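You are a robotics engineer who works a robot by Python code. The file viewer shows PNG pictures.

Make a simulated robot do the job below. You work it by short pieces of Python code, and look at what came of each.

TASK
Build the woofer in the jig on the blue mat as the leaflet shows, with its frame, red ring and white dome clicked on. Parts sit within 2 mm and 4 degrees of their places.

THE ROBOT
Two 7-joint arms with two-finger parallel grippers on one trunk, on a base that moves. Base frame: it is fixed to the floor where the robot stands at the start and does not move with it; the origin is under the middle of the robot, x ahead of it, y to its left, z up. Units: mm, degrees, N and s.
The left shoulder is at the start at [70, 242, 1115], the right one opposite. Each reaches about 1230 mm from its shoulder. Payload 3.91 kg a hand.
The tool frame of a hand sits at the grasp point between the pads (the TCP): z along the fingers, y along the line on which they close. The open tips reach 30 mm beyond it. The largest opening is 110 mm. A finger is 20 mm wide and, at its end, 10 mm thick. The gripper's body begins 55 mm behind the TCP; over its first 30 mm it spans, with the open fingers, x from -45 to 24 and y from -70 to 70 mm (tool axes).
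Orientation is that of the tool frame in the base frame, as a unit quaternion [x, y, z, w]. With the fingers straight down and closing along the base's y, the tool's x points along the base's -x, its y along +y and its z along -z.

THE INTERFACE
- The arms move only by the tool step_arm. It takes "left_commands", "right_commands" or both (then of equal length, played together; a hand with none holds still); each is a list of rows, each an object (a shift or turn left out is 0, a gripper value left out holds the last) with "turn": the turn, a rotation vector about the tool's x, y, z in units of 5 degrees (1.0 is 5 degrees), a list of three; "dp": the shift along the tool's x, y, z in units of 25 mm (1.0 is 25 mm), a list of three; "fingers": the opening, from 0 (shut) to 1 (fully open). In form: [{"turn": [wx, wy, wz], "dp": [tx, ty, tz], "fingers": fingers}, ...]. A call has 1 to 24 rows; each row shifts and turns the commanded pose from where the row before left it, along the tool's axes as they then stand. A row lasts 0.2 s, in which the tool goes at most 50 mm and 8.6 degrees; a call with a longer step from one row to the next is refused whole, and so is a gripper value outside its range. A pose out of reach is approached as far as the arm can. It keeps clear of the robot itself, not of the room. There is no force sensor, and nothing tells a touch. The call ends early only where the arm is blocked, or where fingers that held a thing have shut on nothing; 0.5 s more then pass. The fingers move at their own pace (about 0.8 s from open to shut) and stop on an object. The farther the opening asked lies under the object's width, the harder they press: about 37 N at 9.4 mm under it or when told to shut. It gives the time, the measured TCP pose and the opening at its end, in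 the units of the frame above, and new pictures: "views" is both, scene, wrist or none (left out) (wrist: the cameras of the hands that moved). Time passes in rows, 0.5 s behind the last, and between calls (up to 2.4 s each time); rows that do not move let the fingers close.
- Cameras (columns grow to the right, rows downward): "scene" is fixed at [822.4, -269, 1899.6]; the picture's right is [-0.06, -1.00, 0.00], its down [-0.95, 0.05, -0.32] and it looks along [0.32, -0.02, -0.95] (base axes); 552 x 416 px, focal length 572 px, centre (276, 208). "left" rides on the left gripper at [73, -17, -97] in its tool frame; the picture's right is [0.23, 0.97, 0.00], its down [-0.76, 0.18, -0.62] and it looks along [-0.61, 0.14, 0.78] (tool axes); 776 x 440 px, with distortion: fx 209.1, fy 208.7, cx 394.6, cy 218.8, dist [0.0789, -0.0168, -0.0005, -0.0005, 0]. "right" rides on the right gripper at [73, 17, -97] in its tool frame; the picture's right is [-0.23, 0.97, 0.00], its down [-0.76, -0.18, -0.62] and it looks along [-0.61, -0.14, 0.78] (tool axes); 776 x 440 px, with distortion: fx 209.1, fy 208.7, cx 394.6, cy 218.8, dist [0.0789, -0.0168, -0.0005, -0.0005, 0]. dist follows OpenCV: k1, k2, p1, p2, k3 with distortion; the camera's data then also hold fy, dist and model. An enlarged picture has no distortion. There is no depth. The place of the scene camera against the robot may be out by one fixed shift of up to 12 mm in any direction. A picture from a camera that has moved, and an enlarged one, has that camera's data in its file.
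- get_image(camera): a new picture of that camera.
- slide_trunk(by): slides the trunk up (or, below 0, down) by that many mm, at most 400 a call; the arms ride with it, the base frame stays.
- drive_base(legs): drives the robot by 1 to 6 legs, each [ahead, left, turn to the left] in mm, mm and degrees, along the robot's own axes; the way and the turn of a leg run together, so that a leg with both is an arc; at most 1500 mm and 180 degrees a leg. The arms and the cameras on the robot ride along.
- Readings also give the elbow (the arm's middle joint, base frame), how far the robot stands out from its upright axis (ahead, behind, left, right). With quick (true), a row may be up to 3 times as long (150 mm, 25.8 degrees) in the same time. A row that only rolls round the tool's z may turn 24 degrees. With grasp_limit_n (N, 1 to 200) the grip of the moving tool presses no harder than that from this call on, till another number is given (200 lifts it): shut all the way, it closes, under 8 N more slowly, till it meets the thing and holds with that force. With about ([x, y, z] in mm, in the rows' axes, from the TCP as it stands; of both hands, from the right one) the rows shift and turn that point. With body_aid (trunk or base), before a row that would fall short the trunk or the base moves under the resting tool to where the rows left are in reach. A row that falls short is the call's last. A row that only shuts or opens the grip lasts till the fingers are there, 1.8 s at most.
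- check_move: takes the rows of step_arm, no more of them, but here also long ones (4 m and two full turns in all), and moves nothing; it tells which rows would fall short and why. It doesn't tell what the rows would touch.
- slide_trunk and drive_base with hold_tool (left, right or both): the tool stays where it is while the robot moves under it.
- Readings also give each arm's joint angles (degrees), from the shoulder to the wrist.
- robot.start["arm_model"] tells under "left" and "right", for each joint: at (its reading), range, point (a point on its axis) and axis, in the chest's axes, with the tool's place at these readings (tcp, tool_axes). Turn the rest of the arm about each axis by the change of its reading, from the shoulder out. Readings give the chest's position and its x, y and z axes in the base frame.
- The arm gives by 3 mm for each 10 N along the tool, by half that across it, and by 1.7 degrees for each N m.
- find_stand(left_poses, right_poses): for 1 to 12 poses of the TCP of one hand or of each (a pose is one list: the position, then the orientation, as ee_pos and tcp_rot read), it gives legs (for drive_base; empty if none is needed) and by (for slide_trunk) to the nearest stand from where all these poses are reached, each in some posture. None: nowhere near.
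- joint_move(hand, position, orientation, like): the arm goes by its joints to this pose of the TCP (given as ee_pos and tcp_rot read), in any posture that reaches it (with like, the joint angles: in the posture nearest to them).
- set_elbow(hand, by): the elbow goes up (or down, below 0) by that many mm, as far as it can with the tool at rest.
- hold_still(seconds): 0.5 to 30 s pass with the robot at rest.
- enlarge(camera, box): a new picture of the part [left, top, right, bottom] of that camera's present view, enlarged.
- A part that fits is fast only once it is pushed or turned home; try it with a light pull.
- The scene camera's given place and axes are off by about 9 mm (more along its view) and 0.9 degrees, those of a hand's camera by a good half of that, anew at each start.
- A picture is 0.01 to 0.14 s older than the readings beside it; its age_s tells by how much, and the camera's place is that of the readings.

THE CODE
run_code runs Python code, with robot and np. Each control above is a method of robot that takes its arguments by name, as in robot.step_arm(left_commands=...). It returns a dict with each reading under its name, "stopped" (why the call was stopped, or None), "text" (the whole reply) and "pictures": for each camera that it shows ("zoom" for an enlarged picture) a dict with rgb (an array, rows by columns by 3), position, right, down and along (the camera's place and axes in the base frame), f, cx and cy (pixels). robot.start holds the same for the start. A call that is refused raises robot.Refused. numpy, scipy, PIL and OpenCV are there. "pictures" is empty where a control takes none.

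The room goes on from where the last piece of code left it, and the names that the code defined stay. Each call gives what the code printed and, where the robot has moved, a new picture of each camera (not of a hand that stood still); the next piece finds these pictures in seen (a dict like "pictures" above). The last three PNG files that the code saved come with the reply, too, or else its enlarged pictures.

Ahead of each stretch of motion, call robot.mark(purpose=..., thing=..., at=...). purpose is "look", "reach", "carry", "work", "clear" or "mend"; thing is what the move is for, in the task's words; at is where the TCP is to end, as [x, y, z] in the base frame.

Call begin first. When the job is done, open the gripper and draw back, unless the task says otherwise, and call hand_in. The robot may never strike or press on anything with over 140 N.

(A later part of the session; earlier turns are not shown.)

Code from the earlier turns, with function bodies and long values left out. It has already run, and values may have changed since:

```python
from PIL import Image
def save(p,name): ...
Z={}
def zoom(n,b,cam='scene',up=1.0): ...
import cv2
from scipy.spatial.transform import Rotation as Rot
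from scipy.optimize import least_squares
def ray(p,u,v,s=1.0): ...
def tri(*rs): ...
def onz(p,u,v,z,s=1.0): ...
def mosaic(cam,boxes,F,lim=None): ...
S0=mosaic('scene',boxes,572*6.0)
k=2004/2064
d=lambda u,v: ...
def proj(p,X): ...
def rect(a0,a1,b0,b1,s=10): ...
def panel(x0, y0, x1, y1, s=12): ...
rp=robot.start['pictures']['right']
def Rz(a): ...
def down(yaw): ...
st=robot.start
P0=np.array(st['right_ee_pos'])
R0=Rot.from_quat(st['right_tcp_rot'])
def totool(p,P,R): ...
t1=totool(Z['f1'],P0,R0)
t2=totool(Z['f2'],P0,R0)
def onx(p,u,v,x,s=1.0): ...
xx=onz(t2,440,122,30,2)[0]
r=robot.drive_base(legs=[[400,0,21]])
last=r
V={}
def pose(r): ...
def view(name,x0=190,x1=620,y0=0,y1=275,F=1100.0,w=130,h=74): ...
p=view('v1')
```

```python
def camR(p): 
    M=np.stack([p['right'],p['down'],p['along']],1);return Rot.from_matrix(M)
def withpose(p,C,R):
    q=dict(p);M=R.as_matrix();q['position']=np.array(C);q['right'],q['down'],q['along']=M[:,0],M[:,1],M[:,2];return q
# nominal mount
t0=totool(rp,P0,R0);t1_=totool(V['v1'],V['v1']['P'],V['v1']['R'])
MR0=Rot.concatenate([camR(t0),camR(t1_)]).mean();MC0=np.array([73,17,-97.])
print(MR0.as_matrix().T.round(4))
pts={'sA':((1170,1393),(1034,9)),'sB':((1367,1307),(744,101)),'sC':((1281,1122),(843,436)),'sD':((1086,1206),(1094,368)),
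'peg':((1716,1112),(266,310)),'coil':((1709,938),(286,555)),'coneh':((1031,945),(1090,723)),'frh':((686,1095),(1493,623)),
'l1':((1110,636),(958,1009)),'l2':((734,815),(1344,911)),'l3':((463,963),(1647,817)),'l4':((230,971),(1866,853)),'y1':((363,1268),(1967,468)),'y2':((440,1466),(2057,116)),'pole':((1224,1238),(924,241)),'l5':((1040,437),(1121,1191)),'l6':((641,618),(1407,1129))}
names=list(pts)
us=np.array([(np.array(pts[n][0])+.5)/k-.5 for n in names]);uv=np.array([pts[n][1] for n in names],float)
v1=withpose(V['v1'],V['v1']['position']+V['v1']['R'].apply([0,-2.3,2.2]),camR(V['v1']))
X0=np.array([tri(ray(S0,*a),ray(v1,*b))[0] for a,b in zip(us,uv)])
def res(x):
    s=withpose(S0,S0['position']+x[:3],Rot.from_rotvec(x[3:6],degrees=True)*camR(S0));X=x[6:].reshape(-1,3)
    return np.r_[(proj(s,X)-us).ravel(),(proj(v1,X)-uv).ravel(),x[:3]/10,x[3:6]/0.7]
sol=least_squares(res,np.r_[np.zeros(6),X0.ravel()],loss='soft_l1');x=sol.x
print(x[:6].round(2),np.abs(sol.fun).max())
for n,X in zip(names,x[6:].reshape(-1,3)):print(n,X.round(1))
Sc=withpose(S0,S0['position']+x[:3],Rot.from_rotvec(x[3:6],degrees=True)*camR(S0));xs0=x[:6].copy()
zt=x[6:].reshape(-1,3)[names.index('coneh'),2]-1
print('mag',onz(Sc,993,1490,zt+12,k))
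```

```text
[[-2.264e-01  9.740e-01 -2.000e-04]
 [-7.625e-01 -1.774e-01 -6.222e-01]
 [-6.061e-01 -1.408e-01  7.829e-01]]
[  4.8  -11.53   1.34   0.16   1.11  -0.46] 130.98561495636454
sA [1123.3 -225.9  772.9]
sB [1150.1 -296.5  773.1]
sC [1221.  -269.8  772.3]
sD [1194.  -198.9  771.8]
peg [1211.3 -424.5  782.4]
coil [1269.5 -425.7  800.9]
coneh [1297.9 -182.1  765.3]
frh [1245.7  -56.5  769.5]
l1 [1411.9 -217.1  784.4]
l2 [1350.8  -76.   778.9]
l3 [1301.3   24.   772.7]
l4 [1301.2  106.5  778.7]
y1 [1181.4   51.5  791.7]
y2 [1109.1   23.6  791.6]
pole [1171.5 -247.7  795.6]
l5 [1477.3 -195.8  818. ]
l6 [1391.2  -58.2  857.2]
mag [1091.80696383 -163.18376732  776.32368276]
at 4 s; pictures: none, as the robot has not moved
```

```python
CMD={'P':np.array(last['right_ee_pos'])*0.5+0.5*(V['v1']['position']-V['v1']['R'].apply(MC0)),'R':Rot.from_quat(last['right_tcp_rot']),'w':110.0}
LOG=[]
def densepath(pts_,rad):
    pts_=[np.array(a,float) for a in pts_];out=[pts_[0]]
    for i in range(1,len(pts_)-1):
        a,b,c=pts_[i-1:i+2];la,lc=np.linalg.norm(a-b),np.linalg.norm(c-b)
        ra=min(rad,la*(0.5 if i>1 else 0.8));rc=min(rad,lc*(0.5 if i<len(pts_)-2 else 0.8))
        s=b+(a-b)/la*ra;e=b+(c-b)/lc*rc
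        for t in np.linspace(0,1,15): out.append((1-t)**2*s+2*t*(1-t)*b+t*t*e)
    out.append(pts_[-1]);return np.array(out)
def plan(way,R=None,w=None,v=35.,acc=14.,rad=30.,rspan=(0,1),wspan=(0,1),n=None):
    D=densepath([CMD['P']]+list(way),rad);s=np.r_[0,np.cumsum(np.linalg.norm(np.diff(D,axis=0),axis=1))];L=s[-1]
    R=CMD['R'] if R is None else R;rv=(CMD['R'].inv()*R).as_rotvec(degrees=True);ang=np.linalg.norm(rv)
    N=n or 1
    while True:
        i=np.arange(N);prof=np.minimum(np.minimum((i+0.7)*acc,(N-i-0.5)*acc),v)
        f=np.cumsum(prof)/prof.sum();fr=np.clip((f-rspan[0])/(rspan[1]-rspan[0]),0,1)
        if prof.sum()>=L and np.diff(np.r_[0,fr]).max()*ang<=8.0: break
        N+=1
    rows=[];P,Rc=CMD['P'],CMD['R']
    for a,b in zip(f,fr):
        Pn=np.array([np.interp(a*L,s,D[:,j]) for j in range(3)]) if L>0 else P;Rn=CMD['R']*Rot.from_rotvec(rv*b,degrees=True)
        row={'dp':list(map(float,Rc.inv().apply(Pn-P)/25)),'turn':list(map(float,(Rc.inv()*Rn).as_rotvec(degrees=True)/5))}
        if w is not None: row['fingers']=float(np.clip((CMD['w']+(w-CMD['w'])*np.clip((a-wspan[0])/(wspan[1]-wspan[0]),0,1))/110,0,1))
        rows.append(row);P,Rc=Pn,Rn
    return rows,P,Rc
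def tilt(R):
    return (R*Rot.from_quat([0,1,0,0]).inv()).as_euler('zyx',degrees=True).round(2)
def report(r):
    P,R=pose(r)
    print('t',r['clock'],'stop',r['stopped'],'P',P,'err',(P-CMD['P']).round(1),'zyx',tilt(R),'w',r['right_width'],'elbow',r['right_elbow'],'q',r['right_joint angles'],'chest',r['chest position'])
def play(rows,**kw):
    global last
    for i in range(0,len(rows),24):
        last=robot.step_arm(right_commands=rows[i:i+24],**kw)
        if last['stopped']: print(last['text']);break
    return last
def go(way,R=None,w=None,kw={},**k2):
    rows,P,Rc=plan(way,R,w,**k2)
    r=play(rows,**kw)
    if r['stopped']: CMD['P'],CMD['R']=pose(r)
    else: CMD['P'],CMD['R']=P,Rc
    if w is not None: CMD['w']=w
    LOG.append((CMD['P'].copy(),CMD['R'],r));print(len(rows),'rows',end=' ');report(r);return r
def grip(w,**kw):
    r=play([{'fingers':w/110}],**kw);CMD['w']=w;LOG.append((CMD['P'].copy(),CMD['R'],r));report(r);return r
YAW=21.
rows,_,_=plan([[1092,-163,930],[1092,-163,868]],down(YAW),82,rad=60)
print(len(rows),robot.check_move(right_commands=rows)['text'])
```

```text
10 every row is in reach
at 4 s; pictures: scene
```

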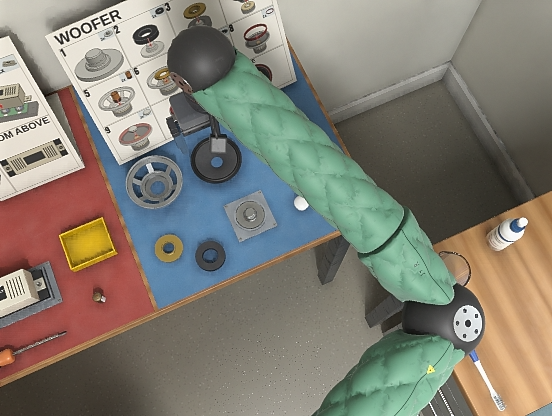

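```python
robot.mark(purpose="reach",thing="black magnet ring",at=[1092,-163,800])
go([[1092,-163,930],[1092,-163,862]],down(YAW),82,rad=60)
p=view('v2',x1=640);save(p,'v2.png')
```

```text
10 rows t 7.4 stop None P [1090.4 -161.4  864.1] err [-1.6  1.6  2.1] zyx [20.98  0.07 -0.25] w 81.9 elbow [821.9, -589.5, 1059.4] q [46.8, 81.9, -50.5, 126.0, 83.0, -90.5, 42.1] chest [401.3, 73.4, 1112.7]
v2 20 (1388, 2272, 3) [1090.4 -161.4  864.1] cam in tool [ 71.41  16.88 -94.57] [-0.2256  0.9742  0.0018] [-0.6065 -0.1418  0.7824]
at 7 s; pictures: scene, right
```

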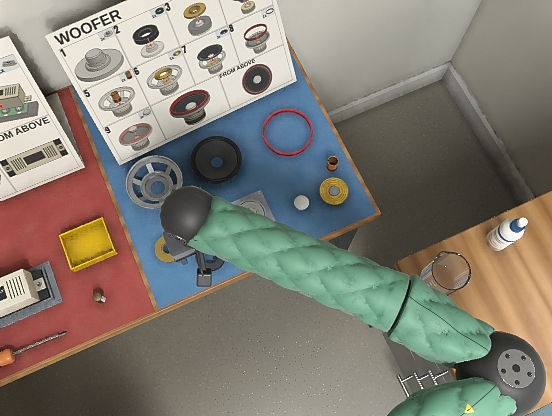

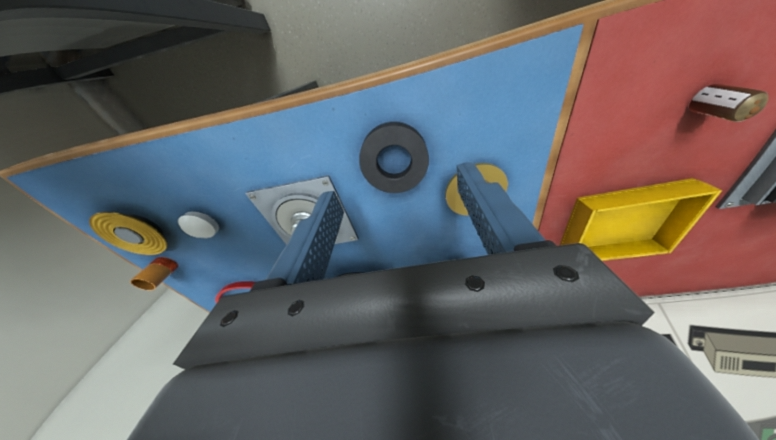

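View /workdir/runs/start0/v2.png

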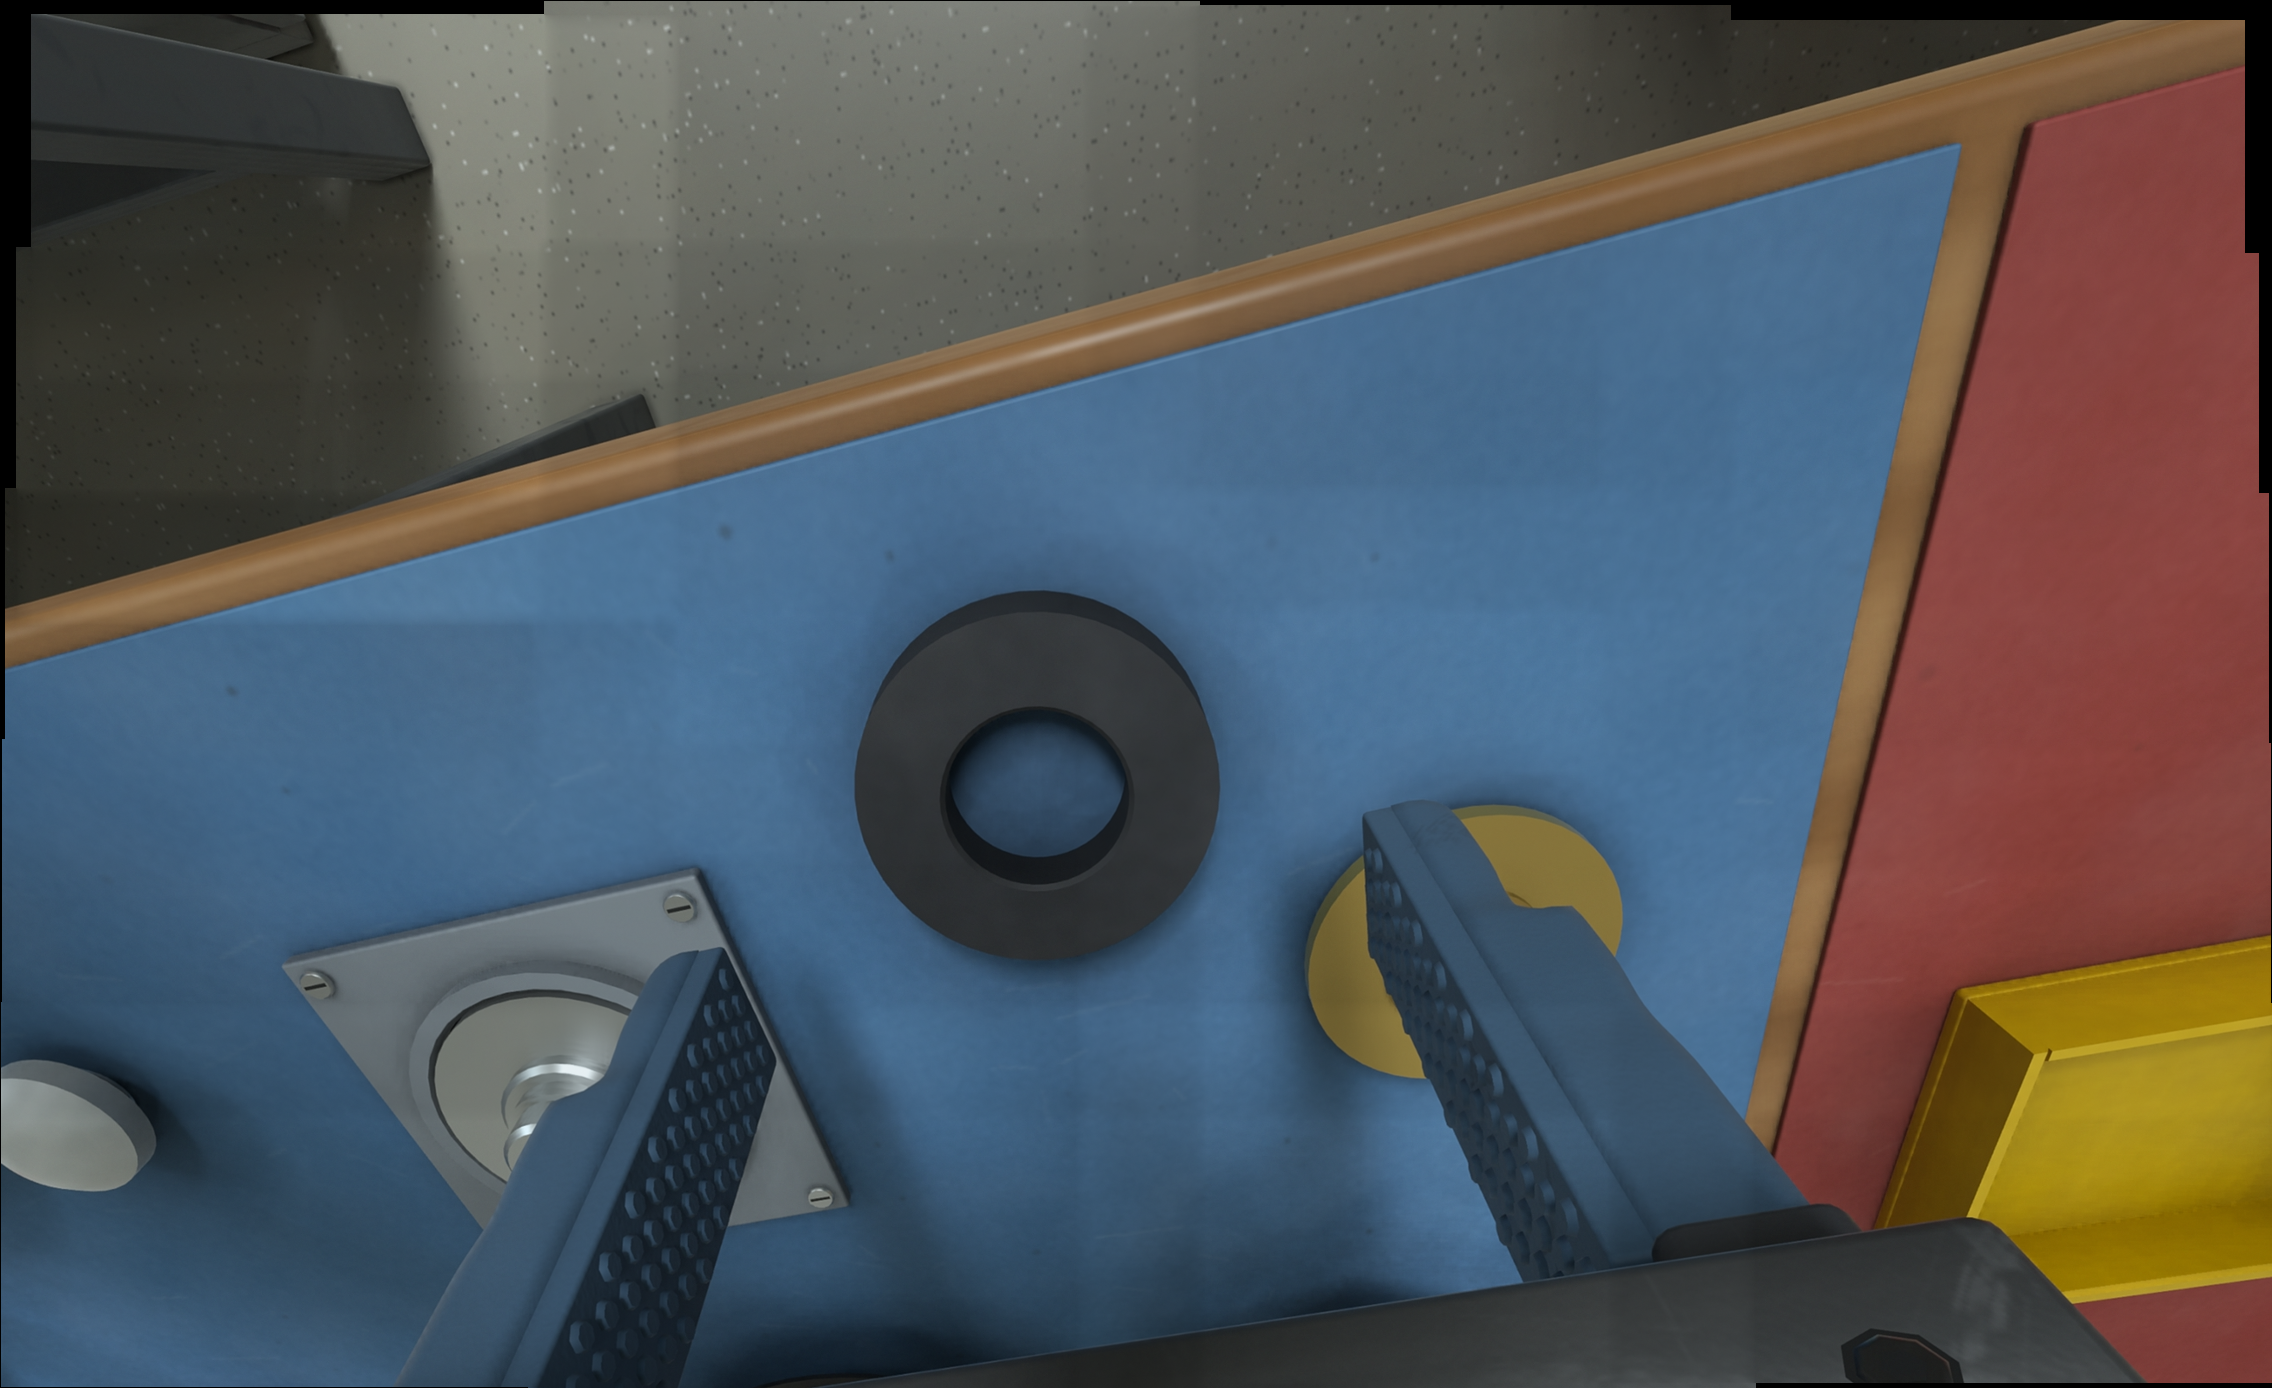

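```python
r=robot.get_image(camera='right');print(r.keys(),r['text'])
print(r['pictures']['right']['position'],V['v2']['position'],seen['right']['position'],r['pictures']['right']['along'],V['v2']['along'])
r=robot.check_move(right_commands=[{'dp':[0,0,0]}]);print(r.keys())
p=view('v2',x0=0,x1=776,y1=310,F=1100)
Image.fromarray(p['rgb']).resize((p['rgb'].shape[1]//2,p['rgb'].shape[0]//2),Image.LANCZOS).save('v2s.png')
```

```text
dict_keys(['stopped', 'text', 'taken', 'pictures']) taken
[1017.8 -170.8  958.8] [1017.8 -170.8  958.8] [1017.8 -170.8  958.8] [ 0.6161  0.0814 -0.7835] [ 0.6161  0.0814 -0.7835]
dict_keys(['stopped', 'text', 'every row is in reach', 'pictures'])
v2 35 (1603, 3959, 3) [1090.4 -161.4  864.1] cam in tool [ 71.41  16.88 -94.57] [-0.2256  0.9742  0.0018] [-0.6065 -0.1418  0.7824]
at 7 s; pictures: scene, v2s.png
```

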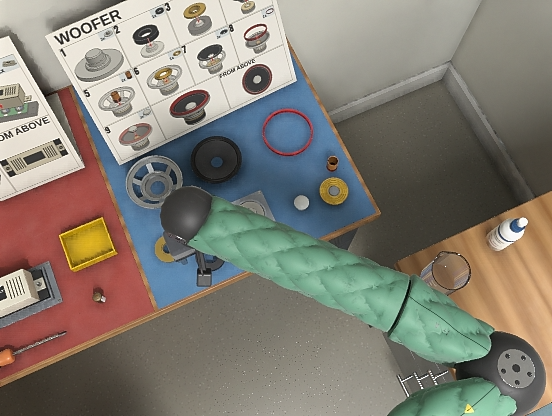

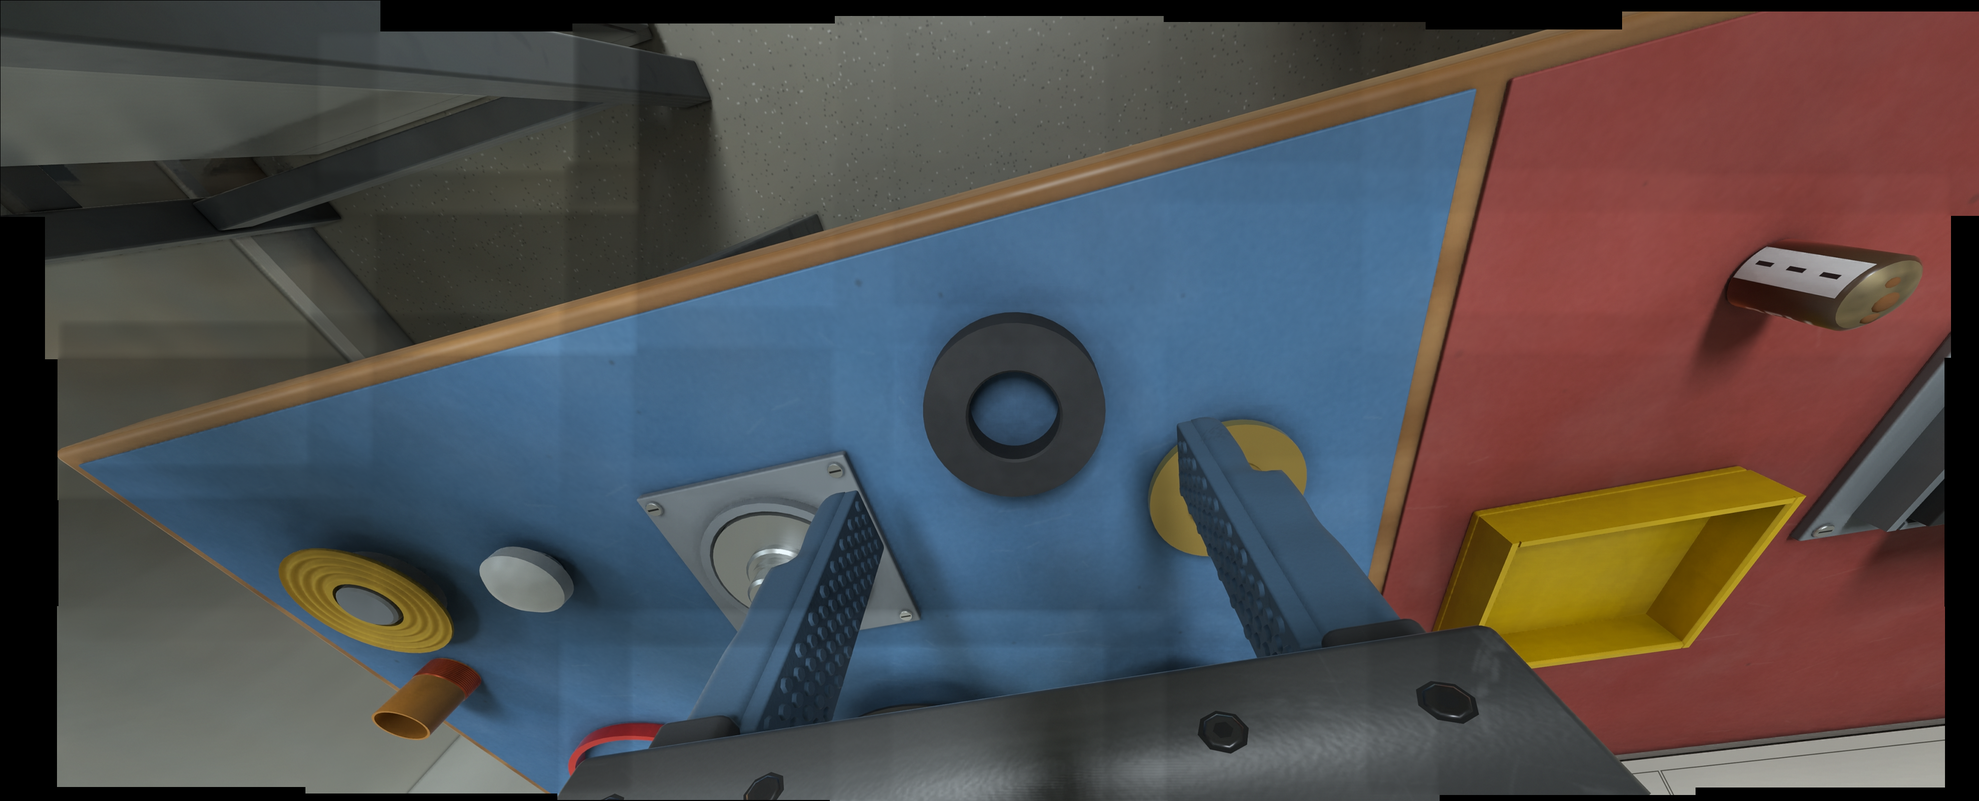

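```python
from scipy.ndimage import map_coordinates,gaussian_filter1d
V['S']=S0
def nrm(p,u,v,s=1.0): return np.array([((u+.5)/s-.5-p['cx'])/p['f'],((v+.5)/s-.5-p['cy'])/p['f']])
PO={}  # (view,point)->normalised obs
for n in names:
    if n in('l5','y1','frh','coneh'):continue
    PO['S',n]=nrm(S0,*pts[n][0],k);PO['v1',n]=nrm(V['v1'],*pts[n][1])
for n,a in zip(['sA','sB','sC','sD'],[(427,684),(833,507),(654,127),(254,298)]):PO['S',n]=nrm(Z['jig'],*a,2)
PO['S','m1']=nrm(Z['corner'],465,471,2);PO['S','m2']=nrm(Z['corner'],414,494,2);PO['S','m3']=nrm(Z['corner2'],676,512,2);PO['S','rs']=nrm(S0,113,1749,k)
for n,a in {'sA':(835.5,469),'sB':(653.5,508),'sD':(906,615),'peg':(367,605),'coil':(402,725),'m1':(1476,89),'m2':(1511,79),'m3':(79,464),'y2':(1520,543),'rs':(1824,530)}.items():PO['v2',n]=nrm(V['v2'],*a,.5)
POSE={'S':(Sc['position'],camR(Sc))}
for n in('v1','v2'):POSE[n]=(V[n]['position'].copy(),camR(V[n]))
def cam(n): return withpose(V[n],*POSE[n])
def nray(vn,o): 
    C,R=POSE[vn];d=R.apply([o[0],o[1],1]);return C,d/np.linalg.norm(d)
PT={n:tri(*[nray(v_,o) for (v_,m),o in PO.items() if m==n])[0] for n in {m for _,m in PO}}
def npj(C,R,X):
    D=R.inv().apply(X-C);return D[...,:2]/D[...,2:]
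vs=list(POSE);pn=list(PT)
def unpack(x):
    ps={v_:(POSE[v_][0]+x[6*i:6*i+3],Rot.from_rotvec(x[6*i+3:6*i+6],degrees=True)*POSE[v_][1]) for i,v_ in enumerate(vs)}
    o=6*len(vs);return ps,x[o:o+3],{n:PT[n]+x[o+3+3*i:o+6+3*i] for i,n in enumerate(pn)}
def res(x):
    ps,mr,pt=unpack(x);out=[(npj(*ps[v_],pt[n])-o)*V[v_]['f'] for (v_,n),o in PO.items()]
    for v_ in vs[1:]:
        out+=[(ps[v_][0]-V[v_]['position'])/0.7,((camR(V[v_])*Rot.from_rotvec(mr,degrees=True)).inv()*ps[v_][1]).as_rotvec(degrees=True)/0.1]
    out+=[mr/0.4,[(pt['m1'][2]-pt['m3'][2])*5,(pt['m1'][2]-pt['m2'][2])*5]+[(pt['sA'][2]-pt[s_][2])*10 for s_ in('sB','sC','sD')]]
    return np.concatenate(out)
sol=least_squares(res,np.zeros(6*len(vs)+3+3*len(pn)),loss='soft_l1')
ps,mr,pt=unpack(sol.x);POSE.update(ps);PT.update(pt)
print(mr,sol.fun.round(1))
for n in sorted(PT):print(n,PT[n].round(1))
```

```text
[0.13652741 0.45274736 0.15030092] [ 1.000e+00  5.000e-01  7.000e-01  1.000e-01  1.100e+00 -1.000e-01
  3.000e-01 -7.000e-01  3.000e-01 -3.000e-01  3.000e-01 -2.000e-01
  5.000e-01  2.000e-01 -2.000e-01  4.000e-01  1.000e-01 -4.000e-01
  1.000e-01 -3.000e-01 -6.000e-01  5.000e-01  2.000e-01  2.700e+00
 -2.000e-01 -1.000e-01 -2.000e-01 -1.000e-01 -0.000e+00  1.000e-01
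 -0.000e+00  1.000e-01 -0.000e+00 -1.000e-01 -0.000e+00 -1.000e-01
 -0.000e+00 -2.000e-01  0.000e+00 -2.000e-01 -2.300e+00  3.000e-01
 -3.000e-01 -7.000e-01 -9.000e-01  3.000e-01 -7.000e-01  1.000e-01
 -4.000e-01  9.000e-01 -6.000e-01  7.000e-01 -6.000e-01  3.000e-01
  1.400e+00 -5.000e-01  1.000e-01 -2.000e-01  1.000e-01 -2.128e+02
 -1.000e-01  2.000e-01  2.000e-01  7.000e-01  4.000e-01 -3.000e-01
  0.000e+00  0.000e+00 -6.000e-01 -6.000e-01 -2.000e-01 -0.000e+00
  4.000e-01  1.000e-01  1.000e-01 -1.000e-01 -3.000e-01  5.000e-01
  2.000e-01 -5.000e-01  2.000e-01 -2.000e-01 -2.000e-01 -1.000e-01
  2.000e-01 -7.000e-01 -2.000e-01  2.000e-01  2.000e-01  2.000e-01
 -0.000e+00  9.000e-01  3.000e-01  1.100e+00  4.000e-01 -1.000e-01
  3.000e-01  1.000e-01  0.000e+00 -1.000e-01]
coil [1267.3 -417.6  806.6]
l1 [1406.  -211.7  791.5]
l2 [1344.9  -73.4  788.4]
l3 [1296.1   24.8  782.6]
l4 [1295.8  106.   788.9]
l6 [1384.8  -56.4  865.1]
m1 [993.1 -55.9 775.5]
m2 [990.1 -48.3 775.4]
m3 [1161.7 -499.2  775.5]
peg [1209.6 -416.7  788.4]
pole [1169.7 -242.9  802.8]
rs [1088.7  133.7  796.7]
sA [1122.1 -221.3  781. ]
sB [1148.7 -290.9  781. ]
sC [1218.2 -264.   781. ]
sD [1191.6 -194.6  781. ]
y2 [1107.1   24.4  800.6]
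at 7 s; pictures: none, as the robot has not moved
```

```python
PO['S','rs']=nrm(S0,41,1538,k);PT['rs']=tri(nray('S',PO['S','rs']),nray('v2',PO['v2','rs']))[0]
for key in [kk for kk in PO if kk[1] in('peg','coil','pole')]:del PO[key]
ZM=775.5
S_=cam('S')
AX={'mag':onz(S_,993,1490,ZM+12,k)[:2],'brass':onz(S_,750,1447,ZM+7,k)[:2],'jig':PT['pole'][:2],'peg':PT['peg'][:2],'spider':onz(S_,1714,1113,ZM+12.5,k)[:2],'coil':PT['coil'][:2],
'ring':onz(S_,1444,768,ZM+10,k)[:2],'cone':onz(S_,1027,931,ZM+15,k)[:2],'frame':onz(S_,665,1062,ZM+40,k)[:2],'dome':onz(S_,1525,1181,ZM+12,k)[:2]}
AX['jr']=AX['jig'].copy()
for n in('peg','coil','pole'):del PT[n]
CI={'mag_o':['mag',29.8,12],'brass_o':['brass',28.3,7],'brass_i':['brass',12,10],'jr_o':['jr',33.2,8],'yoke_o':['jig',28.4,9],'pole':['jig',8.6,26],'peg':['peg',10,13],'sp_o':['spider',29,12.5],'sp_i':['spider',12,12.5],
'coil_o':['coil',11,31],'coil_i':['coil',10,31],'ring_o':['ring',52.8,10],'ring_i':['ring',49.2,10],'cone_o':['cone',53,15],'cone_h':['cone',12,1],'cone_s':['cone',43.3,15],'fr_o':['frame',56.3,40],'fr_l':['frame',44.5,35],'fr_h':['frame',15,2],'dome':['dome',15.3,12]}
for c in CI.values():c[2]+=ZM
def circ(c,r,z,a): return np.stack([c[0]+r*np.cos(a),c[1]+r*np.sin(a),np.full(len(a),z)],1)
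def crop(p,X,half,curves=[],dots=[],size=500,gain=1):
    c=proj(p,np.array(X));h=half*p['f']/((np.array(X)-p['position'])@p['along']);s=size/(2*h)
    M=np.array([[s,0,size/2-s*c[0]],[0,s,size/2-s*c[1]]]);im=cv2.warpAffine(p['rgb'],M,(size,size),flags=cv2.INTER_CUBIC)
    if gain!=1: im=(255*(im/255.)**(1/gain)).astype(np.uint8)
    for i,cv in enumerate(curves):
        for u in (proj(p,cv)-c)*s+size/2: cv2.circle(im,(int(u[0]*16),int(u[1]*16)),10,[(0,255,0),(255,0,255),(255,255,0),(0,255,255),(255,80,0)][i%5],-1,cv2.LINE_AA,4)
    for u in dots:
        u=(np.array(u)-c)*s+size/2;cv2.circle(im,(int(u[0]*16),int(u[1]*16)),12,(255,0,0),-1,cv2.LINE_AA,4)
    return im
def grid(ims,nc,name):
    ims=list(ims)+[np.zeros_like(ims[0])]*(-len(ims)%nc)
    Image.fromarray(np.vstack([np.hstack(ims[i:i+nc]) for i in range(0,len(ims),nc)])).save(name)
A60=np.linspace(0,2*np.pi,60,endpoint=False)
def show(vn,axs,size=500):
    p=cam(vn);out=[]
    for a in axs:
        cs=[c for c in CI.values() if np.linalg.norm(AX[c[0]]-AX[a])<5]
        out.append(crop(p,[*AX[a],cs[0][2]],max(c[1] for c in cs)*1.25+4,[circ(AX[c[0]],c[1],c[2],A60) for c in cs],size=size,gain=1.3))
    return out
allax=['mag','brass','jig','spider','coil','ring','cone','frame','dome']
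grid(show('S',allax),3,'o1.png');grid(show('v1',allax),3,'o2.png');grid(show('v2',['mag','brass','jig','spider','coil','dome']),3,'o3.png')
```

```text
at 7 s; pictures: o1.png, o2.png, o3.png
```

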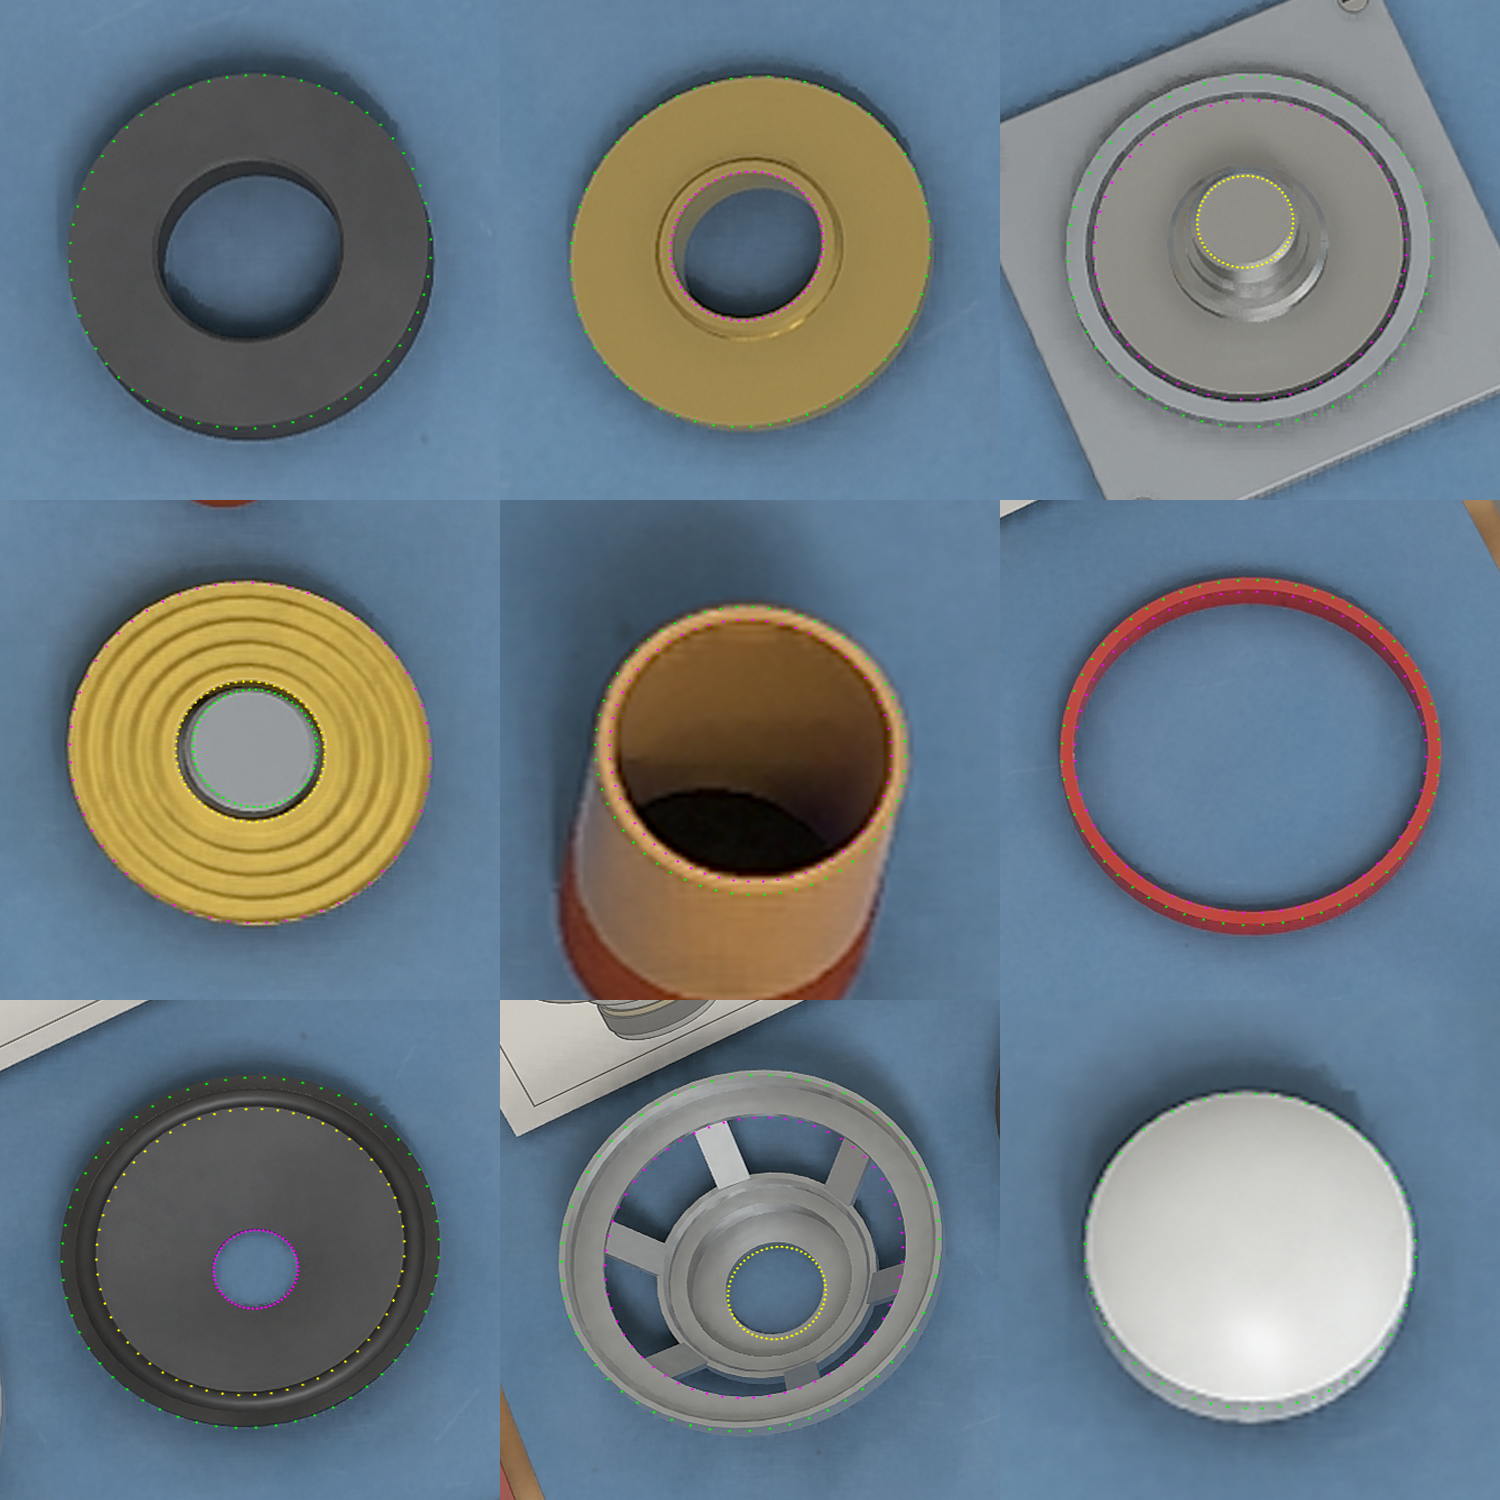

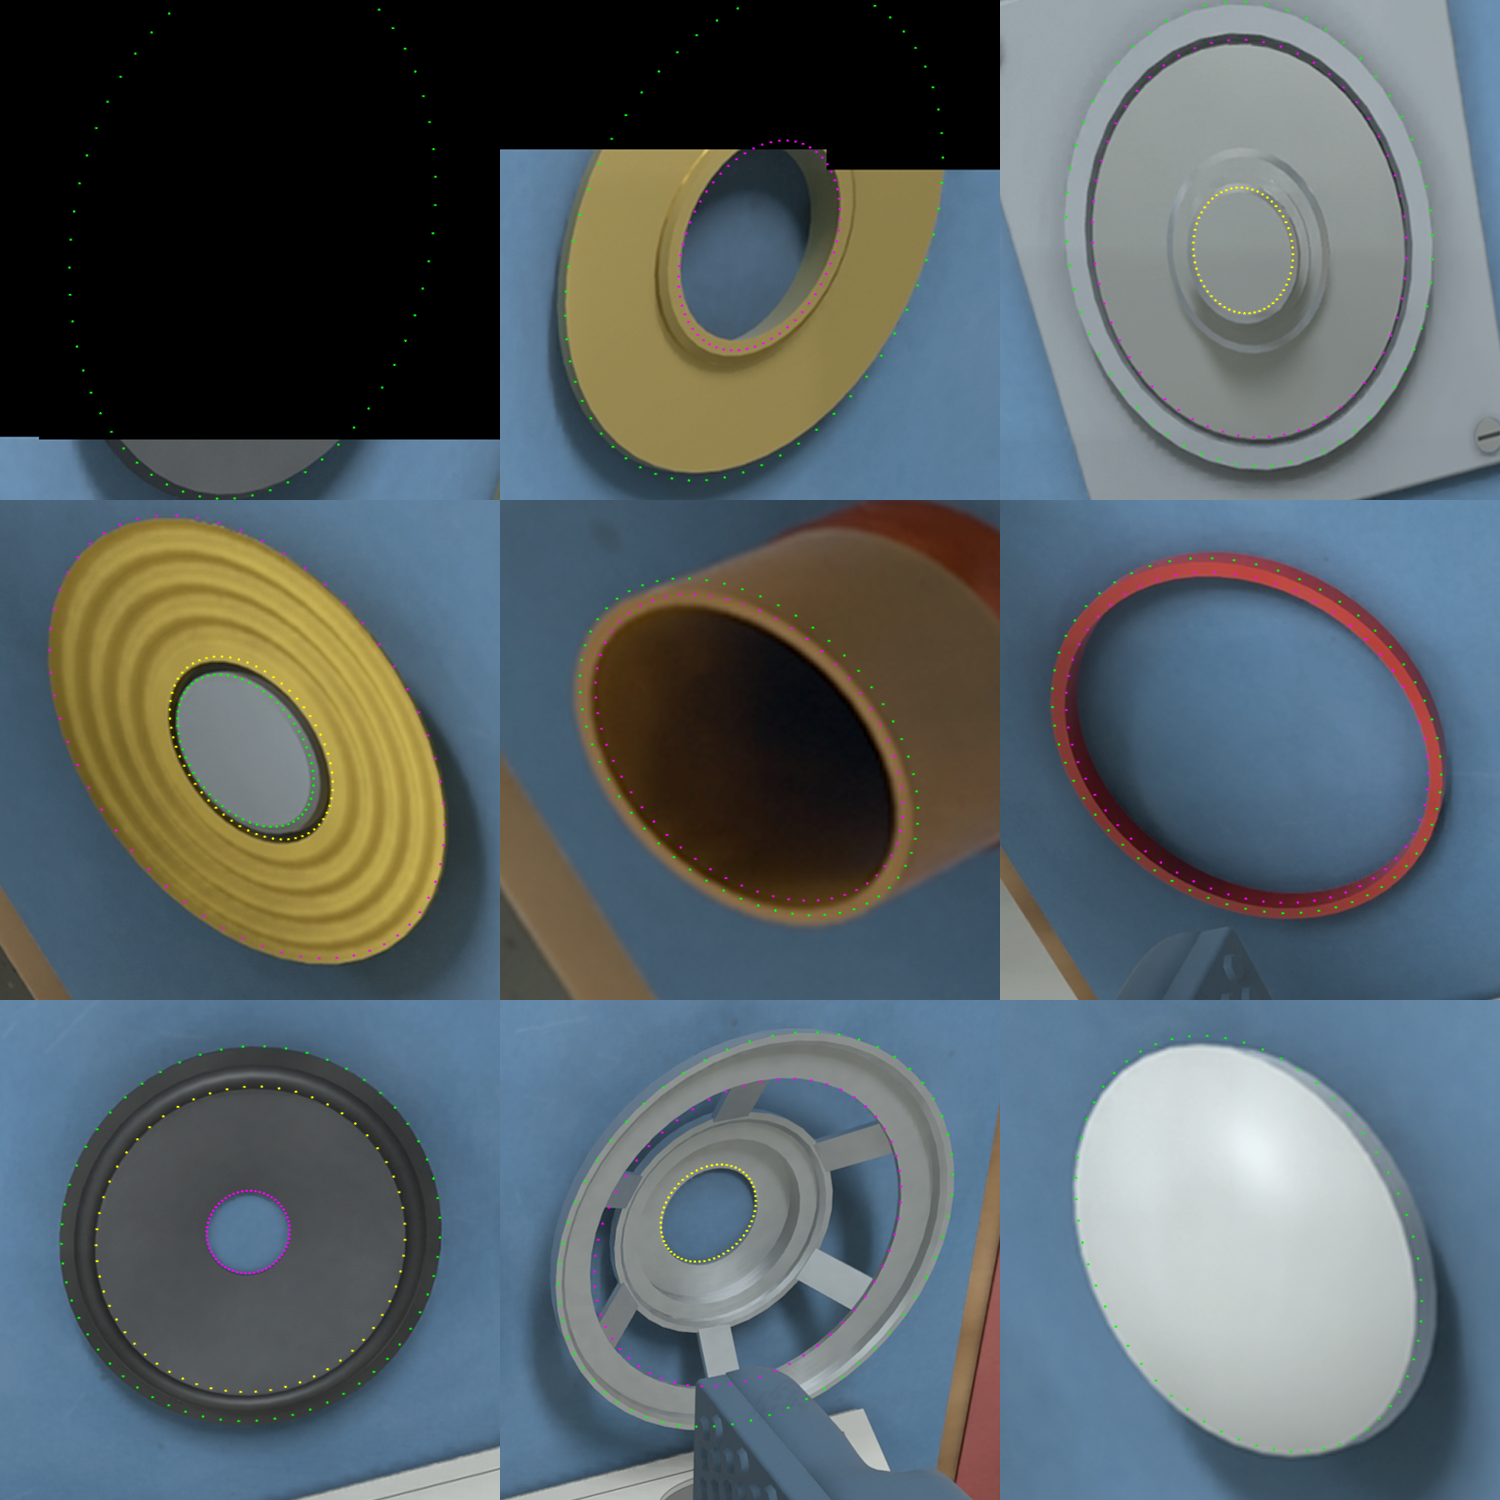

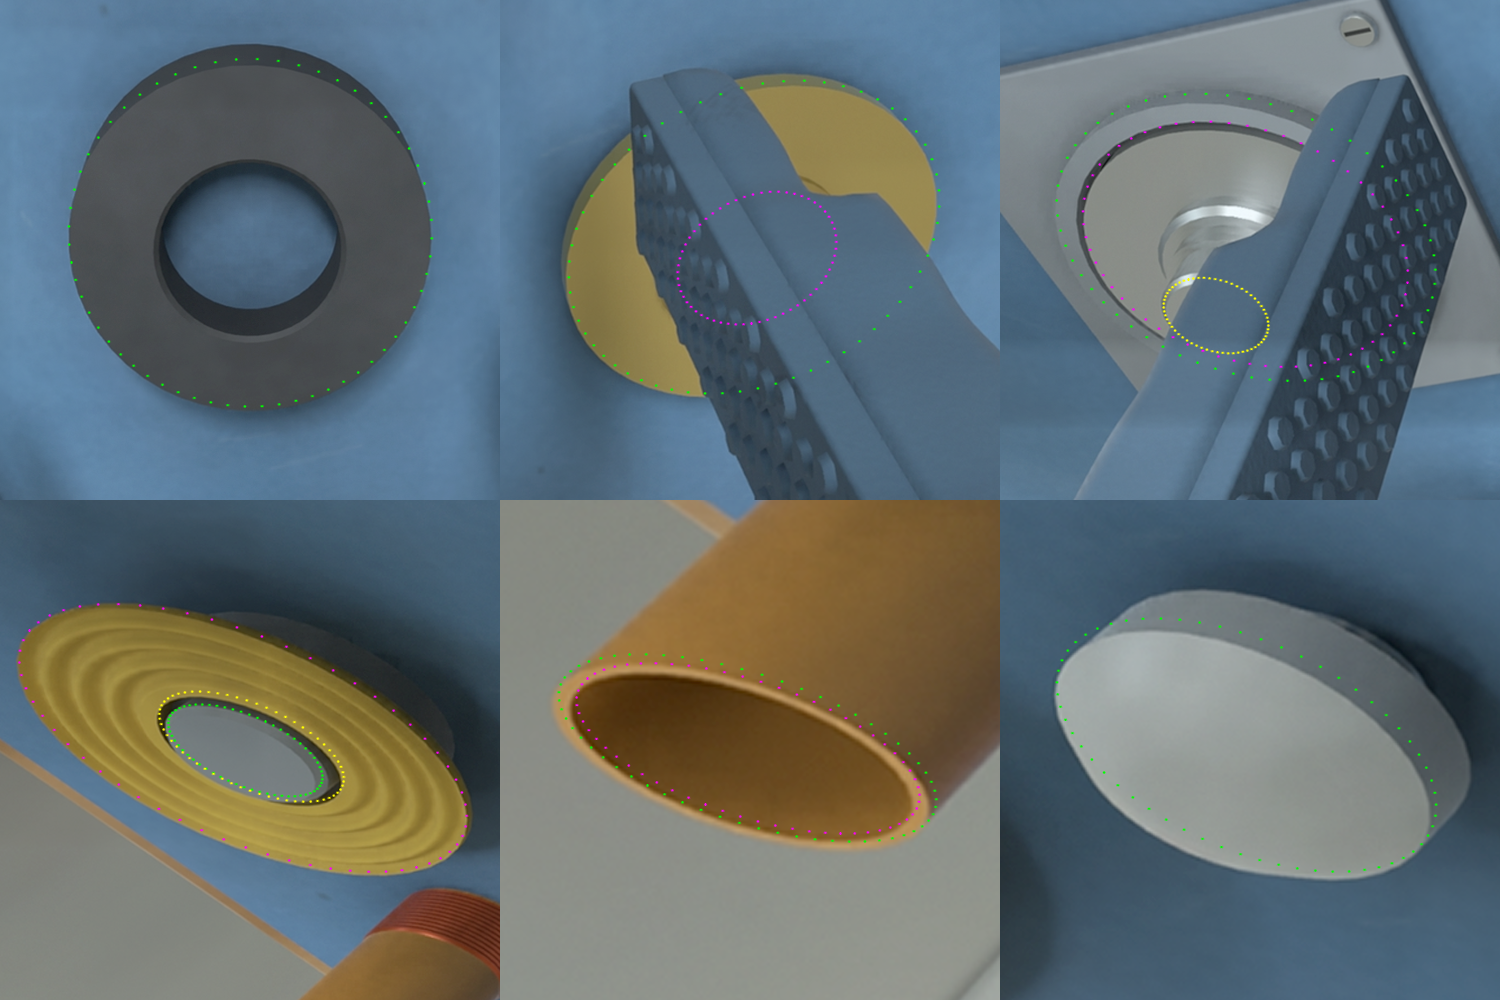

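```python
MNT={'C':MC0+np.array([0.3,-2,0]),'R':MR0*Rot.from_rotvec(mr,degrees=True)}
def toolpose(vn):
    C,R=POSE[vn];Rt=R*MNT['R'].inv();return C-Rt.apply(MNT['C']),Rt
def hitbox(o,X,lo,hi):
    d=X-o
    with np.errstate(all='ignore'):
        t1=(np.array(lo)-o)/d;t2=(np.array(hi)-o)/d
    tn=np.minimum(t1,t2).max(1);tf=np.maximum(t1,t2).min(1);return (tn<tf)&(tn<1.02)
def visible(vn,X):
    p=cam(vn);uv=proj(p,X);h,w=p['rgb'].shape[:2]
    ok=(uv[:,0]>8)&(uv[:,0]<w-8)&(uv[:,1]>20)&(uv[:,1]<h-8)&((X-p['position'])@p['along']>0)
    if vn[0]!='S':
        P,R=toolpose(vn);T=R.inv().apply(X-P);o=MNT['C'];hw=V[vn]['w']/2
        for lo,hi in[([-11.5,hw-1,2],[11.5,hw+12,31.5]),([-11.5,hw-1,-60],[11.5,hw+17,4]),([-22,hw-3,-60],[22,hw+22,-42])]:
            ok&=~hitbox(o,T,lo,hi);ok&=~hitbox(o,T,[lo[0],-hi[1],lo[2]],[hi[0],-lo[1],hi[2]])
        D=T-o;ok&=D[:,0]/D[:,2]>-1.2
    return ok
def profiles(p,X,X2,W):
    uv=proj(p,X);t=proj(p,X2)-uv;t/=np.linalg.norm(t,axis=1)[:,None];n=np.stack([t[:,1],-t[:,0]],1)
    s=np.arange(-W-4,W+4.01,0.25);acc=0
    for dt in(-2,-1,0,1,2):
        G=uv[:,None]+s[None,:,None]*n[:,None]+dt*t[:,None]
        acc=acc+np.stack([map_coordinates(p['rgb'][...,c],[G[...,1],G[...,0]],order=1,output=float,mode='nearest') for c in range(3)],-1)
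    g=np.linalg.norm(gaussian_filter1d(acc/5,3.0,axis=1,order=1),axis=-1)*4
    return uv,n,s,g
def edges(vn,fun,a,W=8,thr=2.0,mask=None,dr=2.0):
    p=cam(vn);ok=visible(vn,fun(a))
    if mask is not None: ok&=mask(fun(a))
    a=a[ok]
    if len(a)<8:return np.zeros((0,2))
    uv,n,s,g=profiles(p,fun(a),fun(a+1e-3),W+5);gs=np.sqrt(g)
    rr=np.arange(-W,W+.01,.5);cand=np.array([(u,v,d) for u in rr for v in rr if u*u+v*v<=W*W for d in np.arange(-dr,dr+.01,.5)])
    off=cand[:,:2]@n.T+cand[:,2:];idx=np.rint((off-s[0])*4).astype(int).clip(0,len(s)-1)
    b=idx[gs[np.arange(len(a)),idx].sum(1).argmax()];out=[]
    for i,j in enumerate(b):
        seg=g[i,j-7:j+8];m=seg.argmax()
        if 0<m<14 and seg[m]>thr:
            f=0.5*(seg[m-1]-seg[m+1])/(seg[m-1]-2*seg[m]+seg[m+1]);out.append(uv[i]+n[i]*(s[j-7+m]+f/4))
    return (np.array(out).reshape(-1,2)-[p['cx'],p['cy']])/p['f']
A120=np.linspace(0,2*np.pi,120,endpoint=False)
EO={}
def getE(vn,cn,W=8,a=A120,**kw):
    c=CI[cn];e=edges(vn,lambda a:circ(AX[c[0]],c[1],c[2],a),a,W,**kw)
    if len(e)>=8:EO[vn,cn]=e
    else:EO.pop((vn,cn),None)
def cres(C,M,e,c,r,z):
    d=np.c_[e,np.ones(len(e))]@M.T;t=(z-C[2])/d[:,2];Y=C[:2]+d[:,:2]*t[:,None]-c;rho=np.linalg.norm(Y,axis=1);u=Y/rho[:,None]
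    g=np.c_[u*t[:,None],-(u*d[:,:2]).sum(1)*t/d[:,2]]@M[:,:2]
    return (rho-r)/np.linalg.norm(g,axis=1)
MRV=np.array(mr)
def BA(verbose=True):
    global MRV
    vs=list(POSE);pn=list(PT);cn=sorted({c for _,c in EO});an=sorted({CI[c][0] for c in cn})
    i1=6*len(vs);i2=i1+3;i3=i2+3*len(pn);i4=i3+2*len(an)
    def un(x):
        ps={v_:(POSE[v_][0]+x[6*i:6*i+3],Rot.from_rotvec(x[6*i+3:6*i+6],degrees=True)*POSE[v_][1]) for i,v_ in enumerate(vs)}
        return ps,MRV+x[i1:i2],{n:PT[n]+x[i2+3*i:i2+3*i+3] for i,n in enumerate(pn)},{n:AX[n]+x[i3+2*i:i3+2*i+2] for i,n in enumerate(an)},{n:[CI[n][0],CI[n][1]+x[i4+2*i],CI[n][2]+x[i4+2*i+1]] for i,n in enumerate(cn)}
    def res(x,parts=False):
        ps,m,pt,ax,ci=un(x);Ms={v_:ps[v_][1].as_matrix() for v_ in vs};o={}
        for (v_,n),e in EO.items():o[v_,n]=cres(ps[v_][0],Ms[v_],e,ax[ci[n][0]],ci[n][1],ci[n][2])*V[v_]['f']
        for (v_,n),e in PO.items():
            D=(pt[n]-ps[v_][0])@Ms[v_];o[v_,n]=(D[:2]/D[2]-e)*V[v_]['f']*1.5
        mrot=Rot.from_rotvec(m,degrees=True)
        for v_ in vs:
            if v_[0]!='S':o[v_,'read']=np.r_[(ps[v_][0]-V[v_]['position'])/1.0,((V[v_].setdefault('cR',camR(V[v_]))*mrot).inv()*ps[v_][1]).as_rotvec(degrees=True)/0.15]*.5
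        o['pri','']=np.r_[m/1.0,[(pt['m1'][2]-pt['m3'][2])*5,(pt['m1'][2]-pt['m2'][2])*5]+[(pt['sA'][2]-pt[s_][2])*10 for s_ in('sB','sC','sD')]]
        return o if parts else np.concatenate(list(o.values()))
    sol=least_squares(res,np.zeros(i4+2*len(cn)),loss='soft_l1',f_scale=0.6,x_scale='jac',max_nfev=30)
    o=res(sol.x,True);ps,MRV,pt,ax,ci=un(sol.x);POSE.update(ps);PT.update(pt);AX.update(ax);CI.update(ci)
    if verbose:
        print('mount',MRV.round(3),'mat',PT['m1'][2].round(2))
        for c in cn:print(c,AX[CI[c][0]].round(2),'d %.2f h %.2f'%(2*CI[c][1],CI[c][2]-PT['m1'][2]),{v_:(len(e),round(float(np.sqrt((e**2).mean())),2)) for (v_,n),e in o.items() if n==c})
        for v_ in vs:
            if v_[0]!='S':print(v_,(o[v_,'read']*2*[1,1,1,.15,.15,.15]).round(2))
for n,dz in dict(mag_o=1,brass_o=2,brass_i=2,jr_o=2,yoke_o=1.5,pole=1,peg=1,sp_o=1,sp_i=1,coil_o=.7,coil_i=.7,ring_o=1.5,ring_i=1.5,dome=1.5,fr_o=1.5,fr_l=2,fr_h=3).items():
    CI[n][2]+=dz
for a,dz in dict(mag=1,brass=2,jr=2,jig=1.5,peg=1,spider=1,coil=.7,ring=1.5,dome=1.5,frame=1.5).items():
    d_=np.r_[AX[a],790]-POSE['S'][0];AX[a]=AX[a]+d_[:2]/d_[2]*dz
use={'S':[c for c in CI if c not in('cone_h','fr_h','peg')],'v1':[c for c in CI if c not in('cone_h','fr_h','peg')],'v2':['mag_o','brass_o','jr_o','yoke_o','sp_i','sp_o','coil_i','coil_o']}
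for W in(6,3,2):
    for v_,cs in use.items():
        for c in cs:getE(v_,c,W,dr=1.5 if W>2 else 1)
    BA(W==2)
grid(show('S',allax),3,'o1.png');grid(show('v1',allax),3,'o2.png');grid(show('v2',['mag','brass','jig','spider','coil','dome']),3,'o3.png')
```

```text
mount [0.034 0.082 0.311] mat 776.88
brass_i [1112.58  -79.29] d 23.46 h 10.51 {'S': (120, 0.07), 'v1': (83, 0.11)}
brass_o [1112.58  -79.29] d 56.17 h 7.43 {'S': (120, 0.12), 'v1': (70, 0.11), 'v2': (63, 0.15)}
coil_i [1266.66 -419.47] d 19.84 h 31.66 {'S': (113, 0.09), 'v1': (120, 0.07), 'v2': (120, 0.07)}
coil_o [1266.66 -419.47] d 19.84 h 31.66 {'S': (120, 0.09), 'v1': (120, 0.07), 'v2': (120, 0.08)}
cone_o [1292.8  -180.47] d 106.51 h 15.94 {'S': (120, 0.31), 'v1': (120, 0.25)}
cone_s [1292.8  -180.47] d 86.34 h 16.29 {'S': (120, 0.15), 'v1': (120, 0.18)}
dome [1188.55 -349.46] d 30.14 h 12.61 {'S': (120, 0.14), 'v1': (118, 0.19)}
fr_l [1243.3   -57.12] d 89.99 h 33.40 {'S': (111, 0.19), 'v1': (102, 0.15)}
fr_o [1243.3   -57.12] d 113.22 h 39.45 {'S': (120, 0.13), 'v1': (102, 0.17)}
jr_o [1170.42 -244.13] d 66.11 h 9.03 {'S': (120, 0.13), 'v1': (120, 0.18), 'v2': (49, 0.23)}
mag_o [1091.12 -161.38] d 59.17 h 12.48 {'S': (113, 0.26), 'v1': (20, 0.13), 'v2': (116, 0.23)}
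pole [1170.41 -244.13] d 16.81 h 25.74 {'S': (120, 0.13), 'v1': (112, 0.14)}
ring_i [1349.12 -333.2 ] d 99.16 h 9.62 {'S': (120, 0.1), 'v1': (119, 0.15)}
ring_o [1349.12 -333.2 ] d 106.51 h 9.62 {'S': (120, 0.11), 'v1': (114, 0.17)}
sp_i [1208.66 -417.24] d 23.87 h 13.20 {'S': (120, 0.11), 'v1': (120, 0.07), 'v2': (120, 0.33)}
sp_o [1208.66 -417.24] d 58.26 h 12.91 {'S': (112, 0.39), 'v1': (120, 0.26), 'v2': (117, 0.27)}
yoke_o [1170.41 -244.13] d 56.18 h 9.55 {'S': (120, 0.08), 'v1': (120, 0.15), 'v2': (48, 0.13)}
v1 [ 0.29  0.16 -0.18  0.07 -0.07 -0.04]
v2 [-0.29 -0.16  0.18 -0.06  0.08  0.07]
at 7 s; pictures: o1.png, o2.png, o3.png
```

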